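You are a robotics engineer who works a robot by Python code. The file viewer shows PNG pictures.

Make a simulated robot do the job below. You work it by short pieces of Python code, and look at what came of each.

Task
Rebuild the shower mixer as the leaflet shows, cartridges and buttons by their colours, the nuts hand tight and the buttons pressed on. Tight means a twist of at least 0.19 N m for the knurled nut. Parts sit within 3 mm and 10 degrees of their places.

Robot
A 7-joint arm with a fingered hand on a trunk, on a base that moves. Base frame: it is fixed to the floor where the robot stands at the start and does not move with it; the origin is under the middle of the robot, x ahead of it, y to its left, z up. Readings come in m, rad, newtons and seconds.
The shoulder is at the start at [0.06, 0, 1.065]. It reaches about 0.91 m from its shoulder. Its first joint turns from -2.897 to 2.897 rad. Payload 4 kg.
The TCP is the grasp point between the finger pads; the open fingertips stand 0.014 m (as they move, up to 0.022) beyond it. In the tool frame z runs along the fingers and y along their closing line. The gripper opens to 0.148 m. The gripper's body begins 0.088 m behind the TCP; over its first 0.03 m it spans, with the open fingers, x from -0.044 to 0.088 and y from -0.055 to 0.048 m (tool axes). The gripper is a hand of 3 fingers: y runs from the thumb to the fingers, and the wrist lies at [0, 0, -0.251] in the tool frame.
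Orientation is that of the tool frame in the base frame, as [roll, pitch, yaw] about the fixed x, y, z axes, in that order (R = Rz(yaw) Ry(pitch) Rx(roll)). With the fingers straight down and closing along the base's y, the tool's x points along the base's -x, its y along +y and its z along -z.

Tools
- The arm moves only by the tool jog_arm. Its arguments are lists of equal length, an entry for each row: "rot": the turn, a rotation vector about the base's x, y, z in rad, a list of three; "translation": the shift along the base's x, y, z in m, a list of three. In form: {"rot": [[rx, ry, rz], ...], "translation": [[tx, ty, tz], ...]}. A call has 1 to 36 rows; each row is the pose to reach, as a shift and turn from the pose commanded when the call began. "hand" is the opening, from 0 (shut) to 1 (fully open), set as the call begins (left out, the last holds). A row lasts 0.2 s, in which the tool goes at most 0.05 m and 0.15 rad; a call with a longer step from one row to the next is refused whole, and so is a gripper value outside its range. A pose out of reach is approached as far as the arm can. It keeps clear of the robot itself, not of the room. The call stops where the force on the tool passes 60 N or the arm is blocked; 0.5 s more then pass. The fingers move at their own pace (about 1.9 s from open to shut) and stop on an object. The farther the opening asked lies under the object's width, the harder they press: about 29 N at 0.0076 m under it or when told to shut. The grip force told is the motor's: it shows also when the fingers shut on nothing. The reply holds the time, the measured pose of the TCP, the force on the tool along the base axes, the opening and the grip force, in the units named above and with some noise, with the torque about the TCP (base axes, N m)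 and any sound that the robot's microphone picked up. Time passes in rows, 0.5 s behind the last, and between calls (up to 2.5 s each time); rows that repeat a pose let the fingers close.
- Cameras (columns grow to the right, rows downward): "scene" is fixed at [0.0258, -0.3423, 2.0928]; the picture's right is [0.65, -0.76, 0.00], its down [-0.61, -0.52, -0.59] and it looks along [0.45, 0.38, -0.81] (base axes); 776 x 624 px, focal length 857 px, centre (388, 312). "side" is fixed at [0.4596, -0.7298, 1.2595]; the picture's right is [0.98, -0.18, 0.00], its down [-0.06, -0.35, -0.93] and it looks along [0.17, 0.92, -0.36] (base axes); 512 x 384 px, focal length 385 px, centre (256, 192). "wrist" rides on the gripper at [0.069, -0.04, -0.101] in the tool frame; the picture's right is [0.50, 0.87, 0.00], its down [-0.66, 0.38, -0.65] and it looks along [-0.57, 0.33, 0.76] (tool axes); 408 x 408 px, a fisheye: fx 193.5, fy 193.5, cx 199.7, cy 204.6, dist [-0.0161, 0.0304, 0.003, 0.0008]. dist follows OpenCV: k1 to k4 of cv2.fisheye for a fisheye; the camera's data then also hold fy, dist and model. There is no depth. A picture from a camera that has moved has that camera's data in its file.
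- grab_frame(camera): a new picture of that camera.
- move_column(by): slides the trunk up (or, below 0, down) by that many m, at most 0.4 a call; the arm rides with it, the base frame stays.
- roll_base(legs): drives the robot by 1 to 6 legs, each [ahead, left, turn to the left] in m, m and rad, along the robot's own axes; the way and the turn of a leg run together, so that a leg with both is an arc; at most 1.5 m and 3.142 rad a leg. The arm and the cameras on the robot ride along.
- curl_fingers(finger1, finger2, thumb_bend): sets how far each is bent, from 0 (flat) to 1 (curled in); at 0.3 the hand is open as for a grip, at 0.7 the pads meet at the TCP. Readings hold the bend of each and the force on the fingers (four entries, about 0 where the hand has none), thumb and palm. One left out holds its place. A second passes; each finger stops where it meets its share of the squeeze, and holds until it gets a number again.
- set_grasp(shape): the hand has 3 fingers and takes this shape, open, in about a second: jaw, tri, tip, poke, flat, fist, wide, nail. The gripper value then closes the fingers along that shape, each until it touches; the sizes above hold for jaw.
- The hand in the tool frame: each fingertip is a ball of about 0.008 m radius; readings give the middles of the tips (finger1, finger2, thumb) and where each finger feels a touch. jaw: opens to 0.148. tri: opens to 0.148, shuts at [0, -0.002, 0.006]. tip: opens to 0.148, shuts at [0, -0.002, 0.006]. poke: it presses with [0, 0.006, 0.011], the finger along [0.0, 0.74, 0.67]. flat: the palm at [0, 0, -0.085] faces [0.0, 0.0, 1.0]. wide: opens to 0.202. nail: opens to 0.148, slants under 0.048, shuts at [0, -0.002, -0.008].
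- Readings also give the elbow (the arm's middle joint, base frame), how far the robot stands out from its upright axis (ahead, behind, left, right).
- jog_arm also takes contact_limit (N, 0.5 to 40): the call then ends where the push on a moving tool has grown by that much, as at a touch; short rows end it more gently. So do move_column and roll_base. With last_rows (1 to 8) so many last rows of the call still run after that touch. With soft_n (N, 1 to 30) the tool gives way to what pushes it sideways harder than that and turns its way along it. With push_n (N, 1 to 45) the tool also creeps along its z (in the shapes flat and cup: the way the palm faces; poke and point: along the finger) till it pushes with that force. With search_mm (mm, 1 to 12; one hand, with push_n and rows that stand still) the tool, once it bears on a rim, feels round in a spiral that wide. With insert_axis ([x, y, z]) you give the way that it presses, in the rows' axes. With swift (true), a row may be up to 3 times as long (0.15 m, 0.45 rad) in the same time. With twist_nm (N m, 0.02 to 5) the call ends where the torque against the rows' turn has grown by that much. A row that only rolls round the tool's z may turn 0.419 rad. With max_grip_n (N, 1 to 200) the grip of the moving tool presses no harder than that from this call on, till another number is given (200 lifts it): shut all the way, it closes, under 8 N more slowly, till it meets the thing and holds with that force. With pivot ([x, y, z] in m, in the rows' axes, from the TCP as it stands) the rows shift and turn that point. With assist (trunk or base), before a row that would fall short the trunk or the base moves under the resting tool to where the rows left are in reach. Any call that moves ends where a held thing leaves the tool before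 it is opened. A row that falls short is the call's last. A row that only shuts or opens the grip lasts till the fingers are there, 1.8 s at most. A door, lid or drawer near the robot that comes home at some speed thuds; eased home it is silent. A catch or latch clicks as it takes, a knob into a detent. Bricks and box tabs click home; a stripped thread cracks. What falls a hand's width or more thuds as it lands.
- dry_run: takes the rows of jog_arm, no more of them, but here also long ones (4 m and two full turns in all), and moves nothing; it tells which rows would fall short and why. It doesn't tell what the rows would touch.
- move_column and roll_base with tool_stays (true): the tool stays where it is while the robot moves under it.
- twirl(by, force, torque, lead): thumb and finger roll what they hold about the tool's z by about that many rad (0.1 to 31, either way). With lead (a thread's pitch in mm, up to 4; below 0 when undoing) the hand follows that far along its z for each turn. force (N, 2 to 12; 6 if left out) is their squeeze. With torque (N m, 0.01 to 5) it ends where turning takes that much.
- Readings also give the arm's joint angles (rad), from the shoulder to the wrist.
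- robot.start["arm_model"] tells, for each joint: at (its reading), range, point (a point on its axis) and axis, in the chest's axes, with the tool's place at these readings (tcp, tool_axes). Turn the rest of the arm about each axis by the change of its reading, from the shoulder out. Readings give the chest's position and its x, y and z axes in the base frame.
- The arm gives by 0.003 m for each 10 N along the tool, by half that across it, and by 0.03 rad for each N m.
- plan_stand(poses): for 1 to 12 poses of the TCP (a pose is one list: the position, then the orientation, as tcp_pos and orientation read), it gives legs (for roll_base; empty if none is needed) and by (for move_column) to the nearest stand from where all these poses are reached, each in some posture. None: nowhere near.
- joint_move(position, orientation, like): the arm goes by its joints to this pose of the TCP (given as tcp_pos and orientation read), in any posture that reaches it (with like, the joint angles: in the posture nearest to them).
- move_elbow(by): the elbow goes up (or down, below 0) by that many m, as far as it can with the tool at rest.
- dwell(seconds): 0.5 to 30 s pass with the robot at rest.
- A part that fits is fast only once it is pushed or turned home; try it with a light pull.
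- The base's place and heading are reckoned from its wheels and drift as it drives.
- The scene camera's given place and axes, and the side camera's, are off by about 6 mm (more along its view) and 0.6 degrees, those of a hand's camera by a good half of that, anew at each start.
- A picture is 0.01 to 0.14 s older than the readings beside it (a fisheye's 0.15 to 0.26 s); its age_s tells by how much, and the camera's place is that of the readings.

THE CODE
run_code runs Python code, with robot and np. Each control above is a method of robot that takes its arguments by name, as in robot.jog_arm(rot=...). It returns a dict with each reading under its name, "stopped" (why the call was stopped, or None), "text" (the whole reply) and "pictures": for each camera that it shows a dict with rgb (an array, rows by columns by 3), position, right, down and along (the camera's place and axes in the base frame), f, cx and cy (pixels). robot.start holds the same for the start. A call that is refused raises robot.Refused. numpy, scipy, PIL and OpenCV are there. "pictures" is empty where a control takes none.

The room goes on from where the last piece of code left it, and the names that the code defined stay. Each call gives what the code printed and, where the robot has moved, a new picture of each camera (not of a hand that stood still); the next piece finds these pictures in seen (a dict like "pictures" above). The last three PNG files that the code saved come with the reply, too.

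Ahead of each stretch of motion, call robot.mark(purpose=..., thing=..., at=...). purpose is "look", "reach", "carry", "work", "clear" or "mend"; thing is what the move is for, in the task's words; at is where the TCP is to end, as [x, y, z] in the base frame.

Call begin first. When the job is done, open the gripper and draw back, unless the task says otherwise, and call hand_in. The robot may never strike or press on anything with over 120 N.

Request:
begin()

```text
The code runs in /workdir/runs/start0.
time_s: 0.0
tcp_pos: [0.1161, 0.3699, 1.113]
orientation: [3.14, -0.001, 3.141]
force: [0.1, -0.1, 0.4]
ft_torque: [-0.02, 0.0, 0.02]
finger_gap: 0.1478
finger_force: 0.0
shape: jaw
bend: [0.3, 0.3, 0.3]
finger forces: [0.0, 0.0, 0.0, 0.0, 0.1, 0.0]
fingertips: [[0.0715, 0.0413, 0.0064], [-0.0706, 0.0408, 0.0058], [-0.0004, -0.0824, 0.006]]
joint angles: [-0.86, 0.049, 0.583, 1.751, -0.028, 1.351, -0.122]
elbow: [0.078, 0.0514, 1.3984]
trunk travel left (down, up): [-0.5, 0.09]
robot x, y, heading: [0.0007, 0.0007, -0.003]
stands out: [0.261, 0.285, 0.422, 0.261]
chest position: [0.0003, -0.0002, 1.0649]
chest axes: [[1.0, 0.0, 0.0], [0.0, 1.0, -0.0001], [0.0, 0.0001, 1.0]]
at 0 s; pictures: scene, wrist, side
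```

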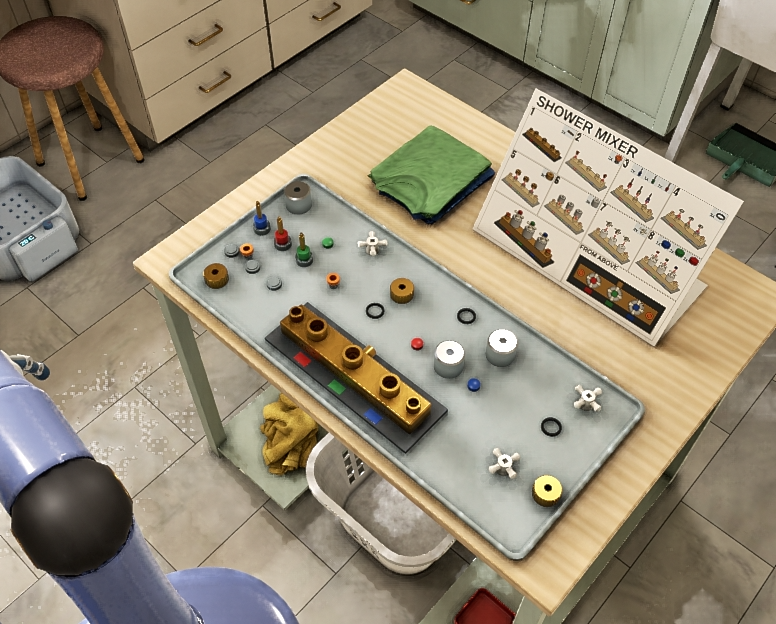

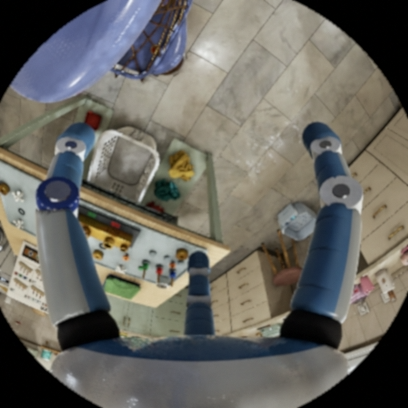

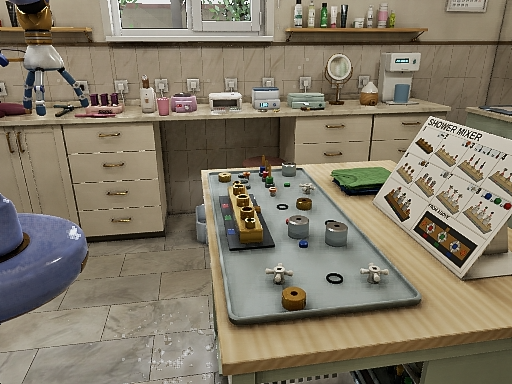

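```python
from PIL import Image
import cv2, os
print(robot.start.keys())
for k,v in robot.start['pictures'].items():
    print(k, {a:(b if a!='rgb' else b.shape) for a,b in v.items()})
print(robot.start['arm_model'])
def crop(img, box, s, name, interp=Image.LANCZOS):
    im=Image.fromarray(img).crop(box); im=im.resize((int(im.width*s),int(im.height*s)),interp); im.save(name); return im
S=robot.start['pictures']
crop(S['scene']['rgb'],(465,80,755,350),4,'leaf.png')
crop(S['scene']['rgb'],(160,165,460,400),4,'t1.png')
crop(S['scene']['rgb'],(360,280,660,560),4,'t2.png')
print(os.getcwd())
```

```text
dict_keys(['stopped', 'text', 'time_s', 'tcp_pos', 'orientation', 'force', 'ft_torque', 'finger_gap', 'finger_force', 'shape', 'bend', 'finger forces', 'fingertips', 'joint angles', 'elbow', 'trunk travel left (down, up)', 'robot x, y, heading', 'stands out', 'chest position', 'chest axes', 'pictures', 'arm_model'])
scene {'position': array([ 0.0258, -0.3423,  2.0928]), 'right': array([ 0.6491, -0.7607,  0.    ]), 'down': array([-0.6127, -0.5227, -0.5928]), 'along': array([ 0.451 ,  0.3848, -0.8053]), 'f': 857.2, 'cx': 388.0, 'cy': 312.0, 'age_s': 0.029, 'rgb': (624, 776, 3)}
wrist {'position': array([0.0468, 0.3302, 1.2134]), 'right': array([-0.4983,  0.867 , -0.0021]), 'down': array([0.6558, 0.3785, 0.6533]), 'along': array([ 0.5672,  0.3242, -0.7571]), 'f': 193.5, 'cx': 199.7, 'cy': 204.6, 'fy': 193.5, 'dist': array([-0.0161,  0.0304,  0.003 ,  0.0008]), 'model': 'fisheye', 'age_s': 0.191, 'rgb': (408, 408, 3)}
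side {'position': array([ 0.4596, -0.7298,  1.2595]), 'right': array([ 0.9838, -0.1792,  0.    ]), 'down': array([-0.0641, -0.3521, -0.9338]), 'along': array([ 0.1673,  0.9186, -0.3579]), 'f': 385.4, 'cx': 256.0, 'cy': 192.0, 'age_s': 0.051, 'rgb': (384, 512, 3)}
{'at': [-0.8601, 0.04957, 0.58259, 1.74987, -0.02827, 1.35054, -0.12252], 'range': [[-2.86234, 2.86234], [-1.46608, 2.05949], [-2.56563, 2.56563], [0.03491, 2.56563], [-2.86234, 2.86234], [-2.00713, 2.00713], [-3.00197, 3.00197]], 'point': [[0.06, -0.0001, -0.1617], [0.06, -0.0002, 0.0002], [0.0633, 0.0036, 0.1011], [0.0756, 0.0486, 0.3349], [0.0899, 0.1566, 0.3479], [0.1161, 0.3696, 0.2998], [0.1162, 0.3696, 0.2298]], 'axis': [[0.0, 0.0001, -1.0], [-0.7579, 0.6524, 0.0001], [0.0323, 0.0374, 0.9988], [-0.9914, 0.1283, 0.0273], [0.1193, 0.9685, -0.2185], [-0.9925, 0.1222, -0.0004], [0.0004, -0.0001, -1.0]], 'slides': [False, False, False, False, False, False, False], 'tcp': [0.1162, 0.3696, 0.0492], 'tool_axes': [[-1.0, -0.0001, -0.0004], [-0.0001, 1.0, -0.0001], [0.0004, -0.0001, -1.0]]}
/workdir/runs/start0
at 0 s; pictures: leaf.png, t1.png, t2.png
```

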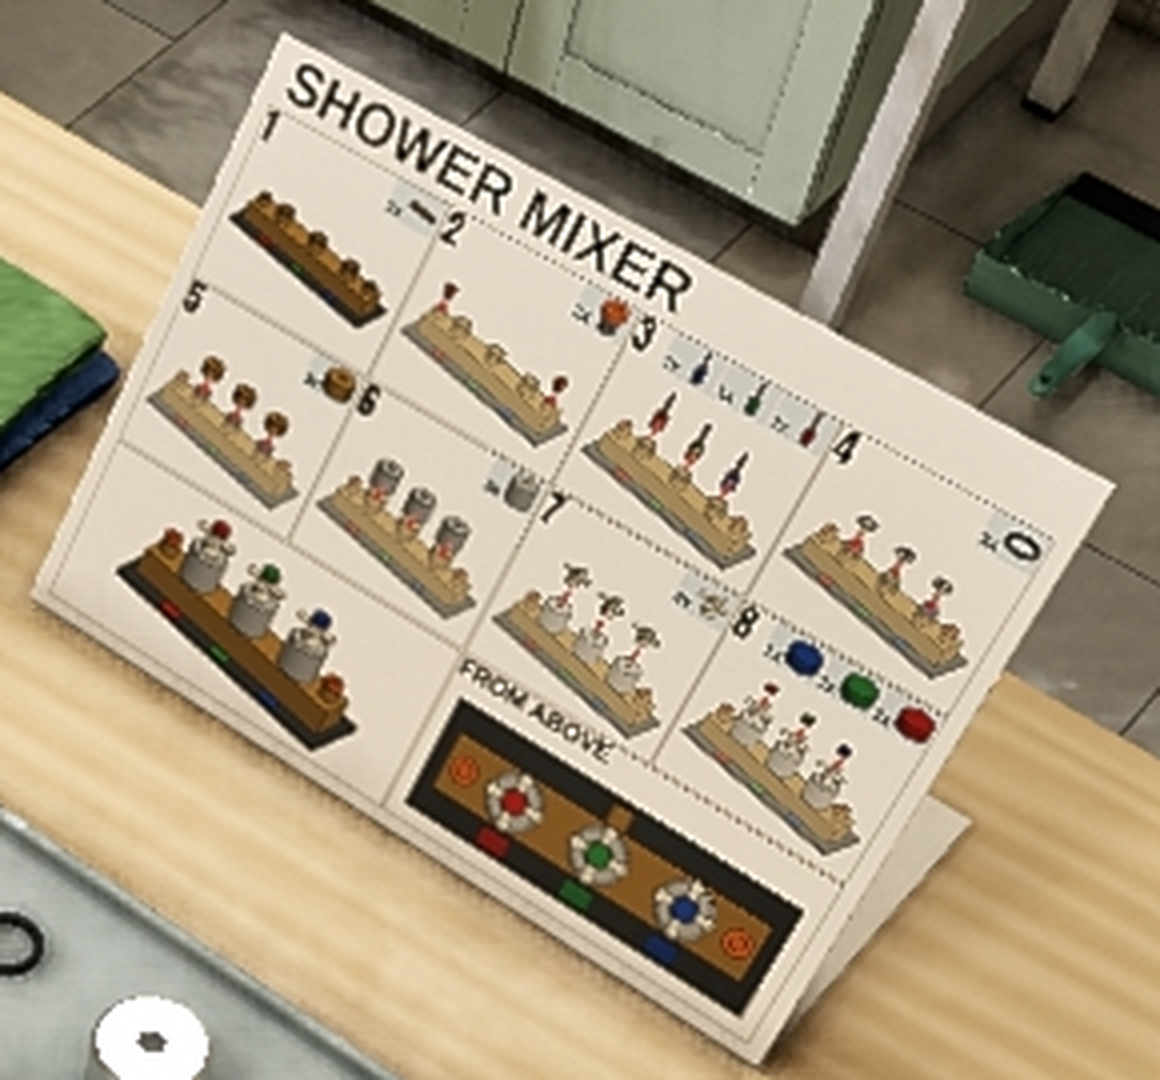

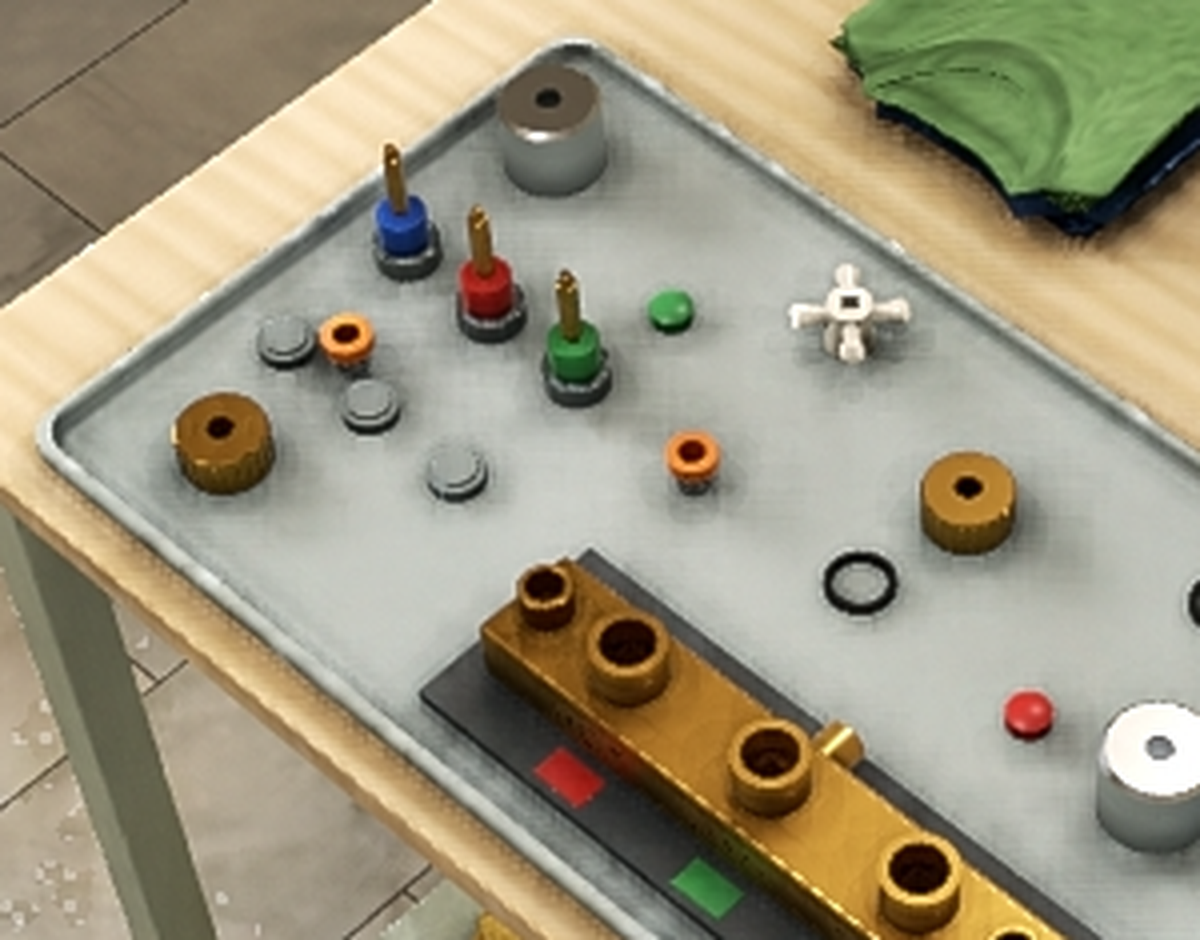

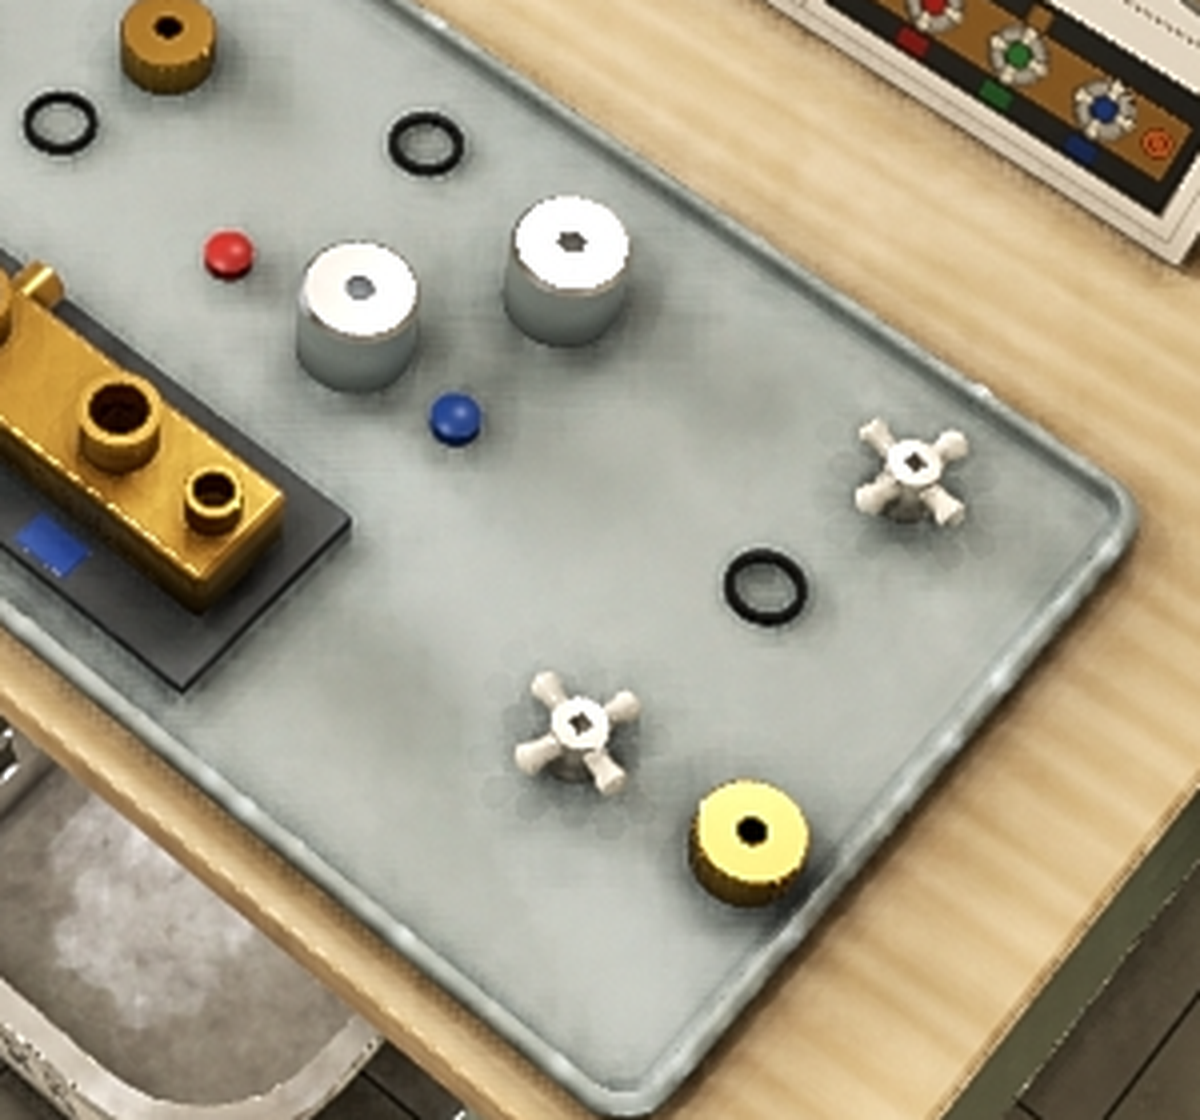

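```python
import time
def avg(cam,n=8):
    L=[]
    for i in range(n):
        r=robot.grab_frame(camera=cam)
        p=r['pictures'][cam]
        L.append(p['rgb'].astype(np.float32))
    q=dict(p); q['stack']=L; q['rgb']=np.clip(np.mean(L,0)+0.5,0,255).astype(np.uint8); q['f32']=np.mean(L,0)
    return q
t=time.time()
sc0=avg('scene',12); sd0=avg('side',12)
print(time.time()-t, np.std(sc0['stack'],0).mean(), np.std(sd0['stack'],0).mean())
src=np.float32([[465+283/4,80+33/4],[465+1115/4,80+487/4],[465+762/4,80+1065/4],[465+33/4,80+597/4]])-0.5
W,H=1600,1200
M=cv2.getPerspectiveTransform(src,np.float32([[0,0],[W,0],[W,H],[0,H]]))
o=cv2.warpPerspective(sc0['rgb'],M,(W,H),flags=cv2.INTER_LANCZOS4)
Image.fromarray(o).save('leaf.png')
crop(sd0['rgb'],(195,140,435,330),6,'s1.png')
crop(sd0['rgb'],(370,105,512,285),7,'s2.png')
```

```text
9.872931241989136 0.7265241 0.71374375
at 0 s; pictures: leaf.png, s1.png, s2.png
```

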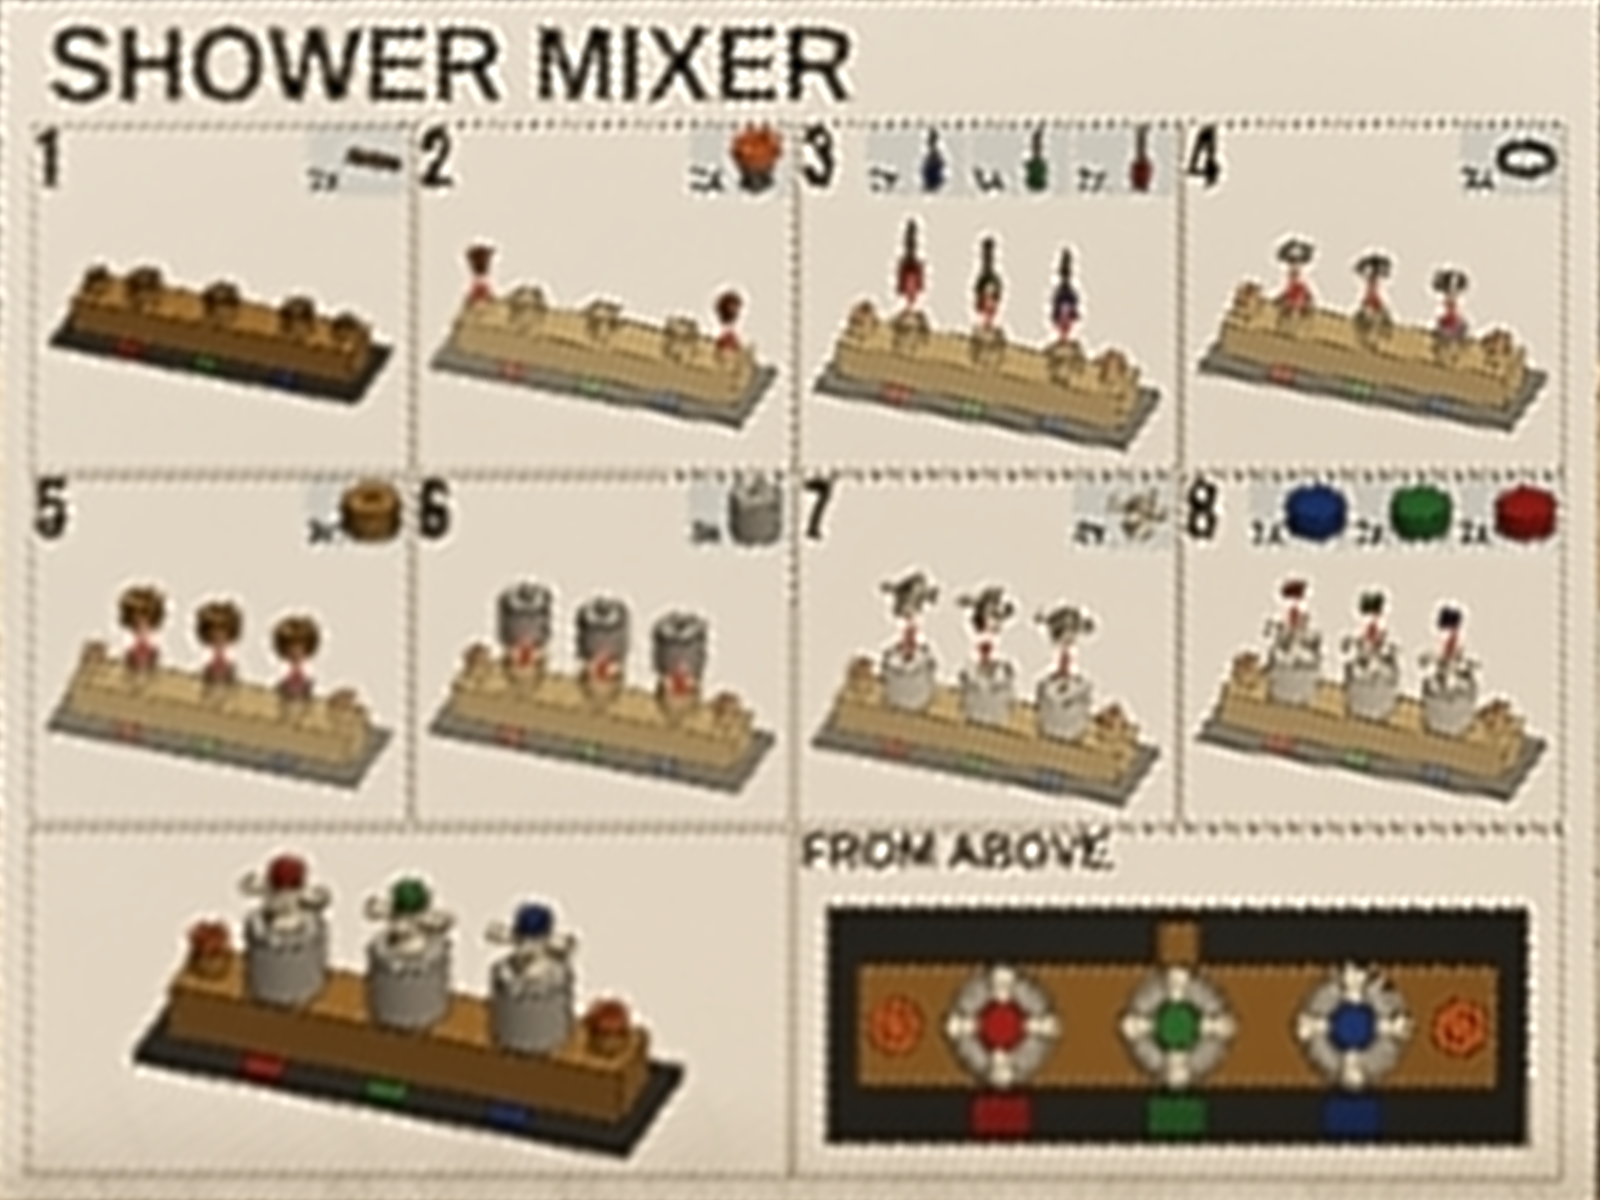

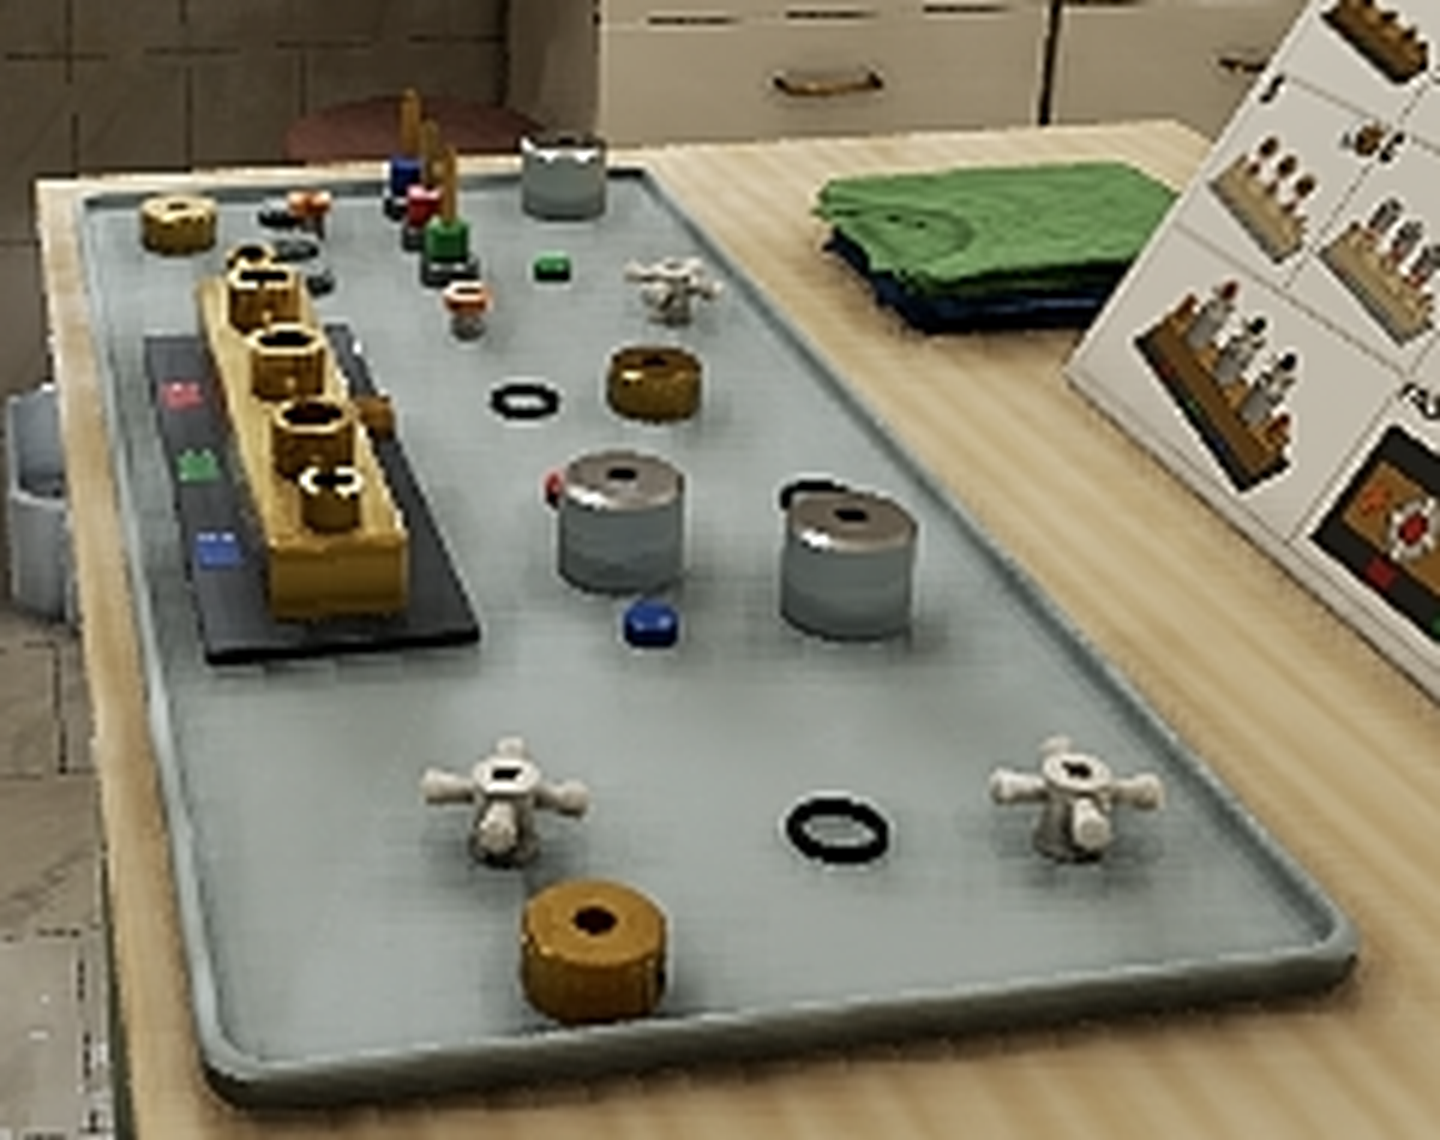

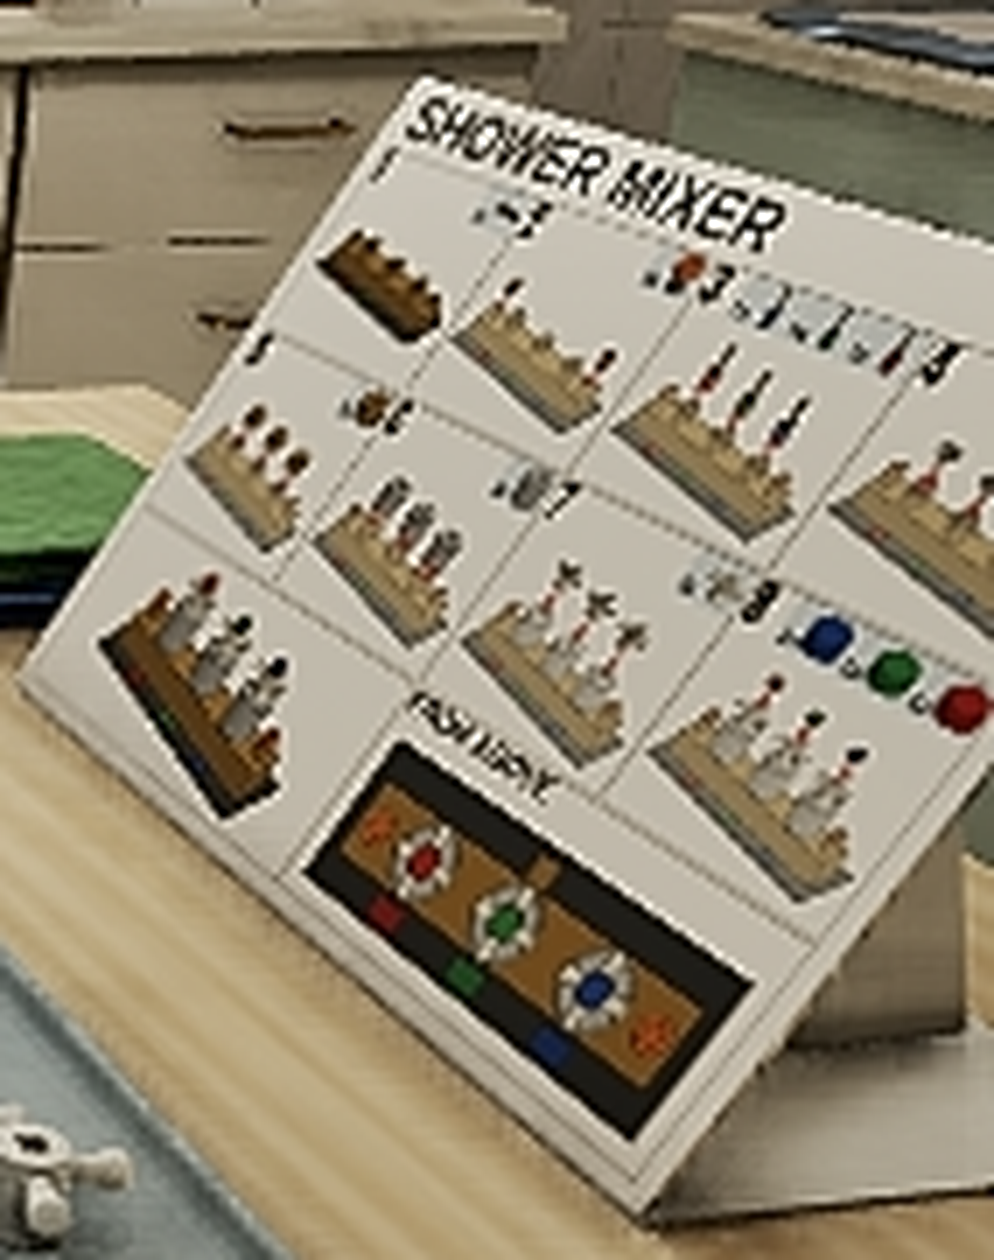

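```python
from PIL import ImageDraw
def gridcrop(img, box, s, name, step=10, marks=None, gamma=1.0, interp=Image.BICUBIC):
    a=img
    if gamma!=1.0: a=(255*(img/255.)**gamma).astype(np.uint8)
    im=Image.fromarray(a).crop(box); im=im.resize((int(im.width*s),int(im.height*s)),interp)
    d=ImageDraw.Draw(im)
    if step:
        for x in range((box[0]//step+1)*step,box[2],step):
            X=(x+0.5-box[0])*s; d.line([(X,0),(X,8)],fill=(255,255,0)); d.text((X+2,8),str(x),fill=(255,255,0))
        for y in range((box[1]//step+1)*step,box[3],step):
            Y=(y+0.5-box[1])*s; d.line([(0,Y),(8,Y)],fill=(255,255,0)); d.text((10,Y-5),str(y),fill=(255,255,0))
    if marks is not None:
        for m in marks:
            X=(m[0]+0.5-box[0])*s; Y=(m[1]+0.5-box[1])*s
            d.ellipse([X-1.5,Y-1.5,X+1.5,Y+1.5],fill=(255,0,255))
    if name: im.save(name)
    return im
gridcrop(sc0['rgb'],(195,170,345,300),9,'a.png')
gridcrop(sc0['rgb'],(255,295,455,455),7,'b.png',gamma=0.7)
gridcrop(sd0['rgb'],(210,148,320,215),12,'c.png')
```

```text
at 0 s; pictures: a.png, b.png, c.png
```

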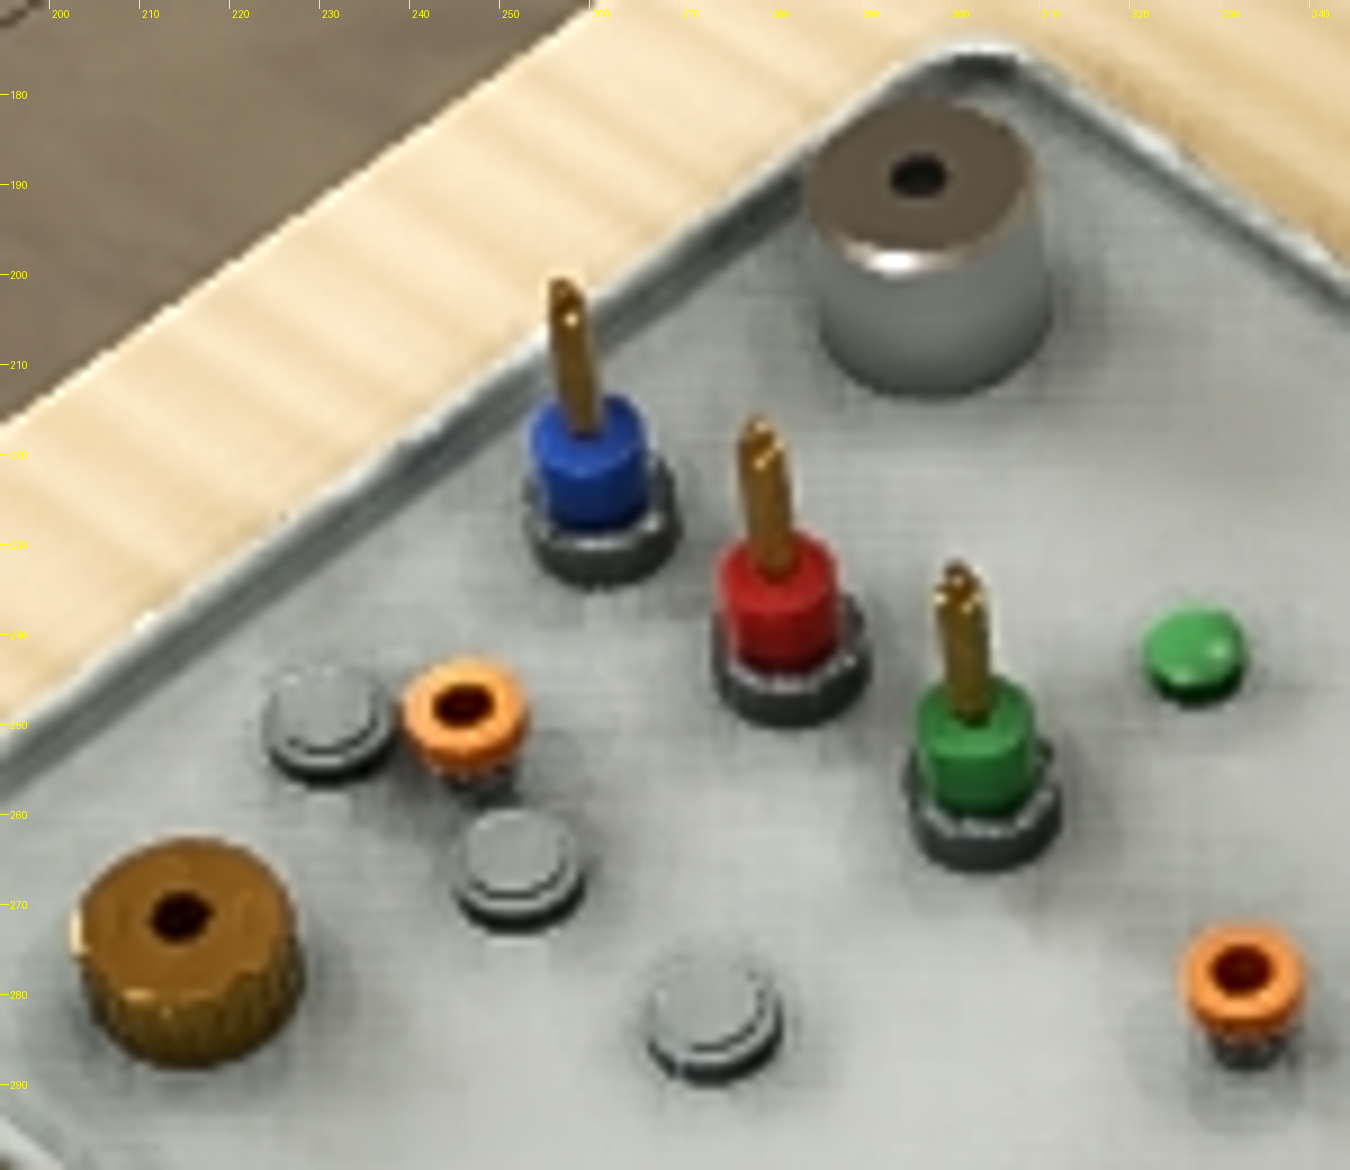

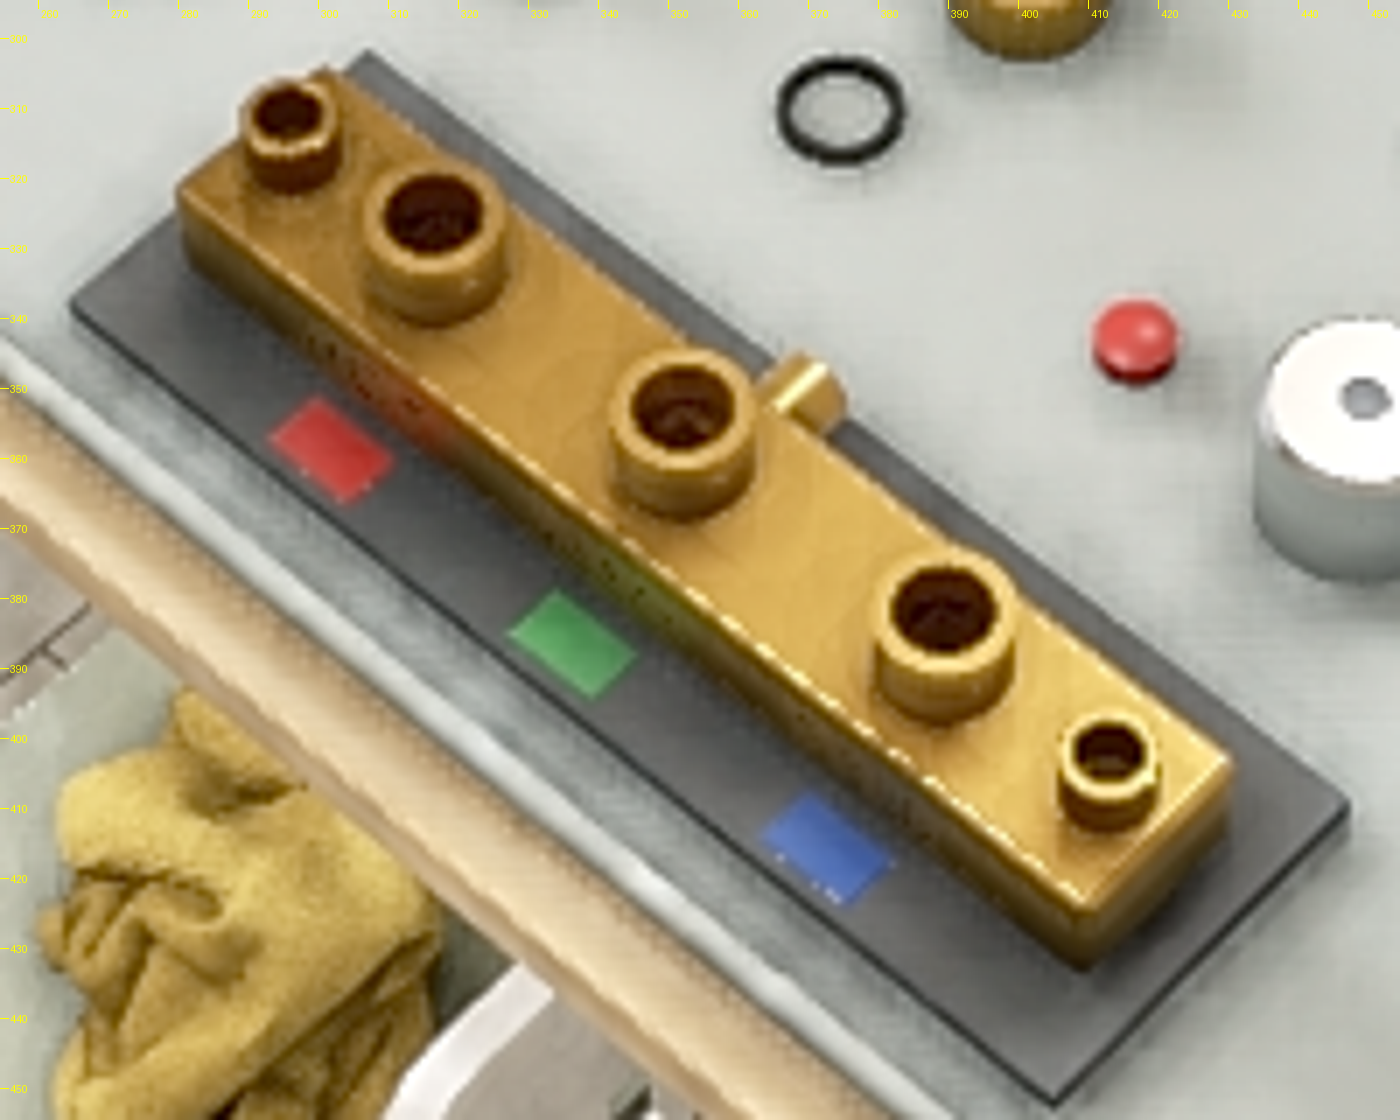

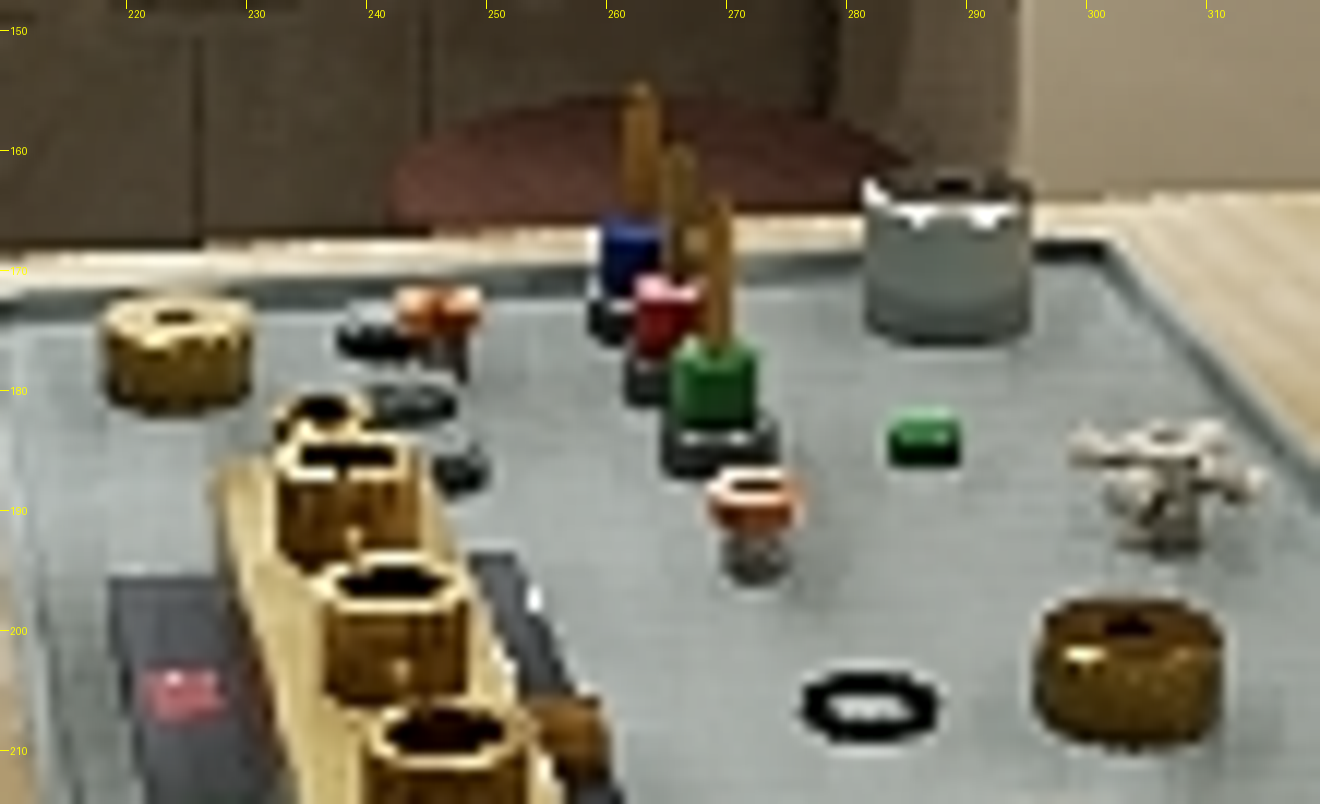

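```python
gridcrop(sc0['rgb'],(350,220,530,400),7.5,'a.png')
gridcrop(sc0['rgb'],(475,370,655,565),7,'b.png')
gridcrop(sd0['rgb'],(215,195,400,320),8,'c.png')
```

```text
at 0 s; pictures: a.png, b.png, c.png
```

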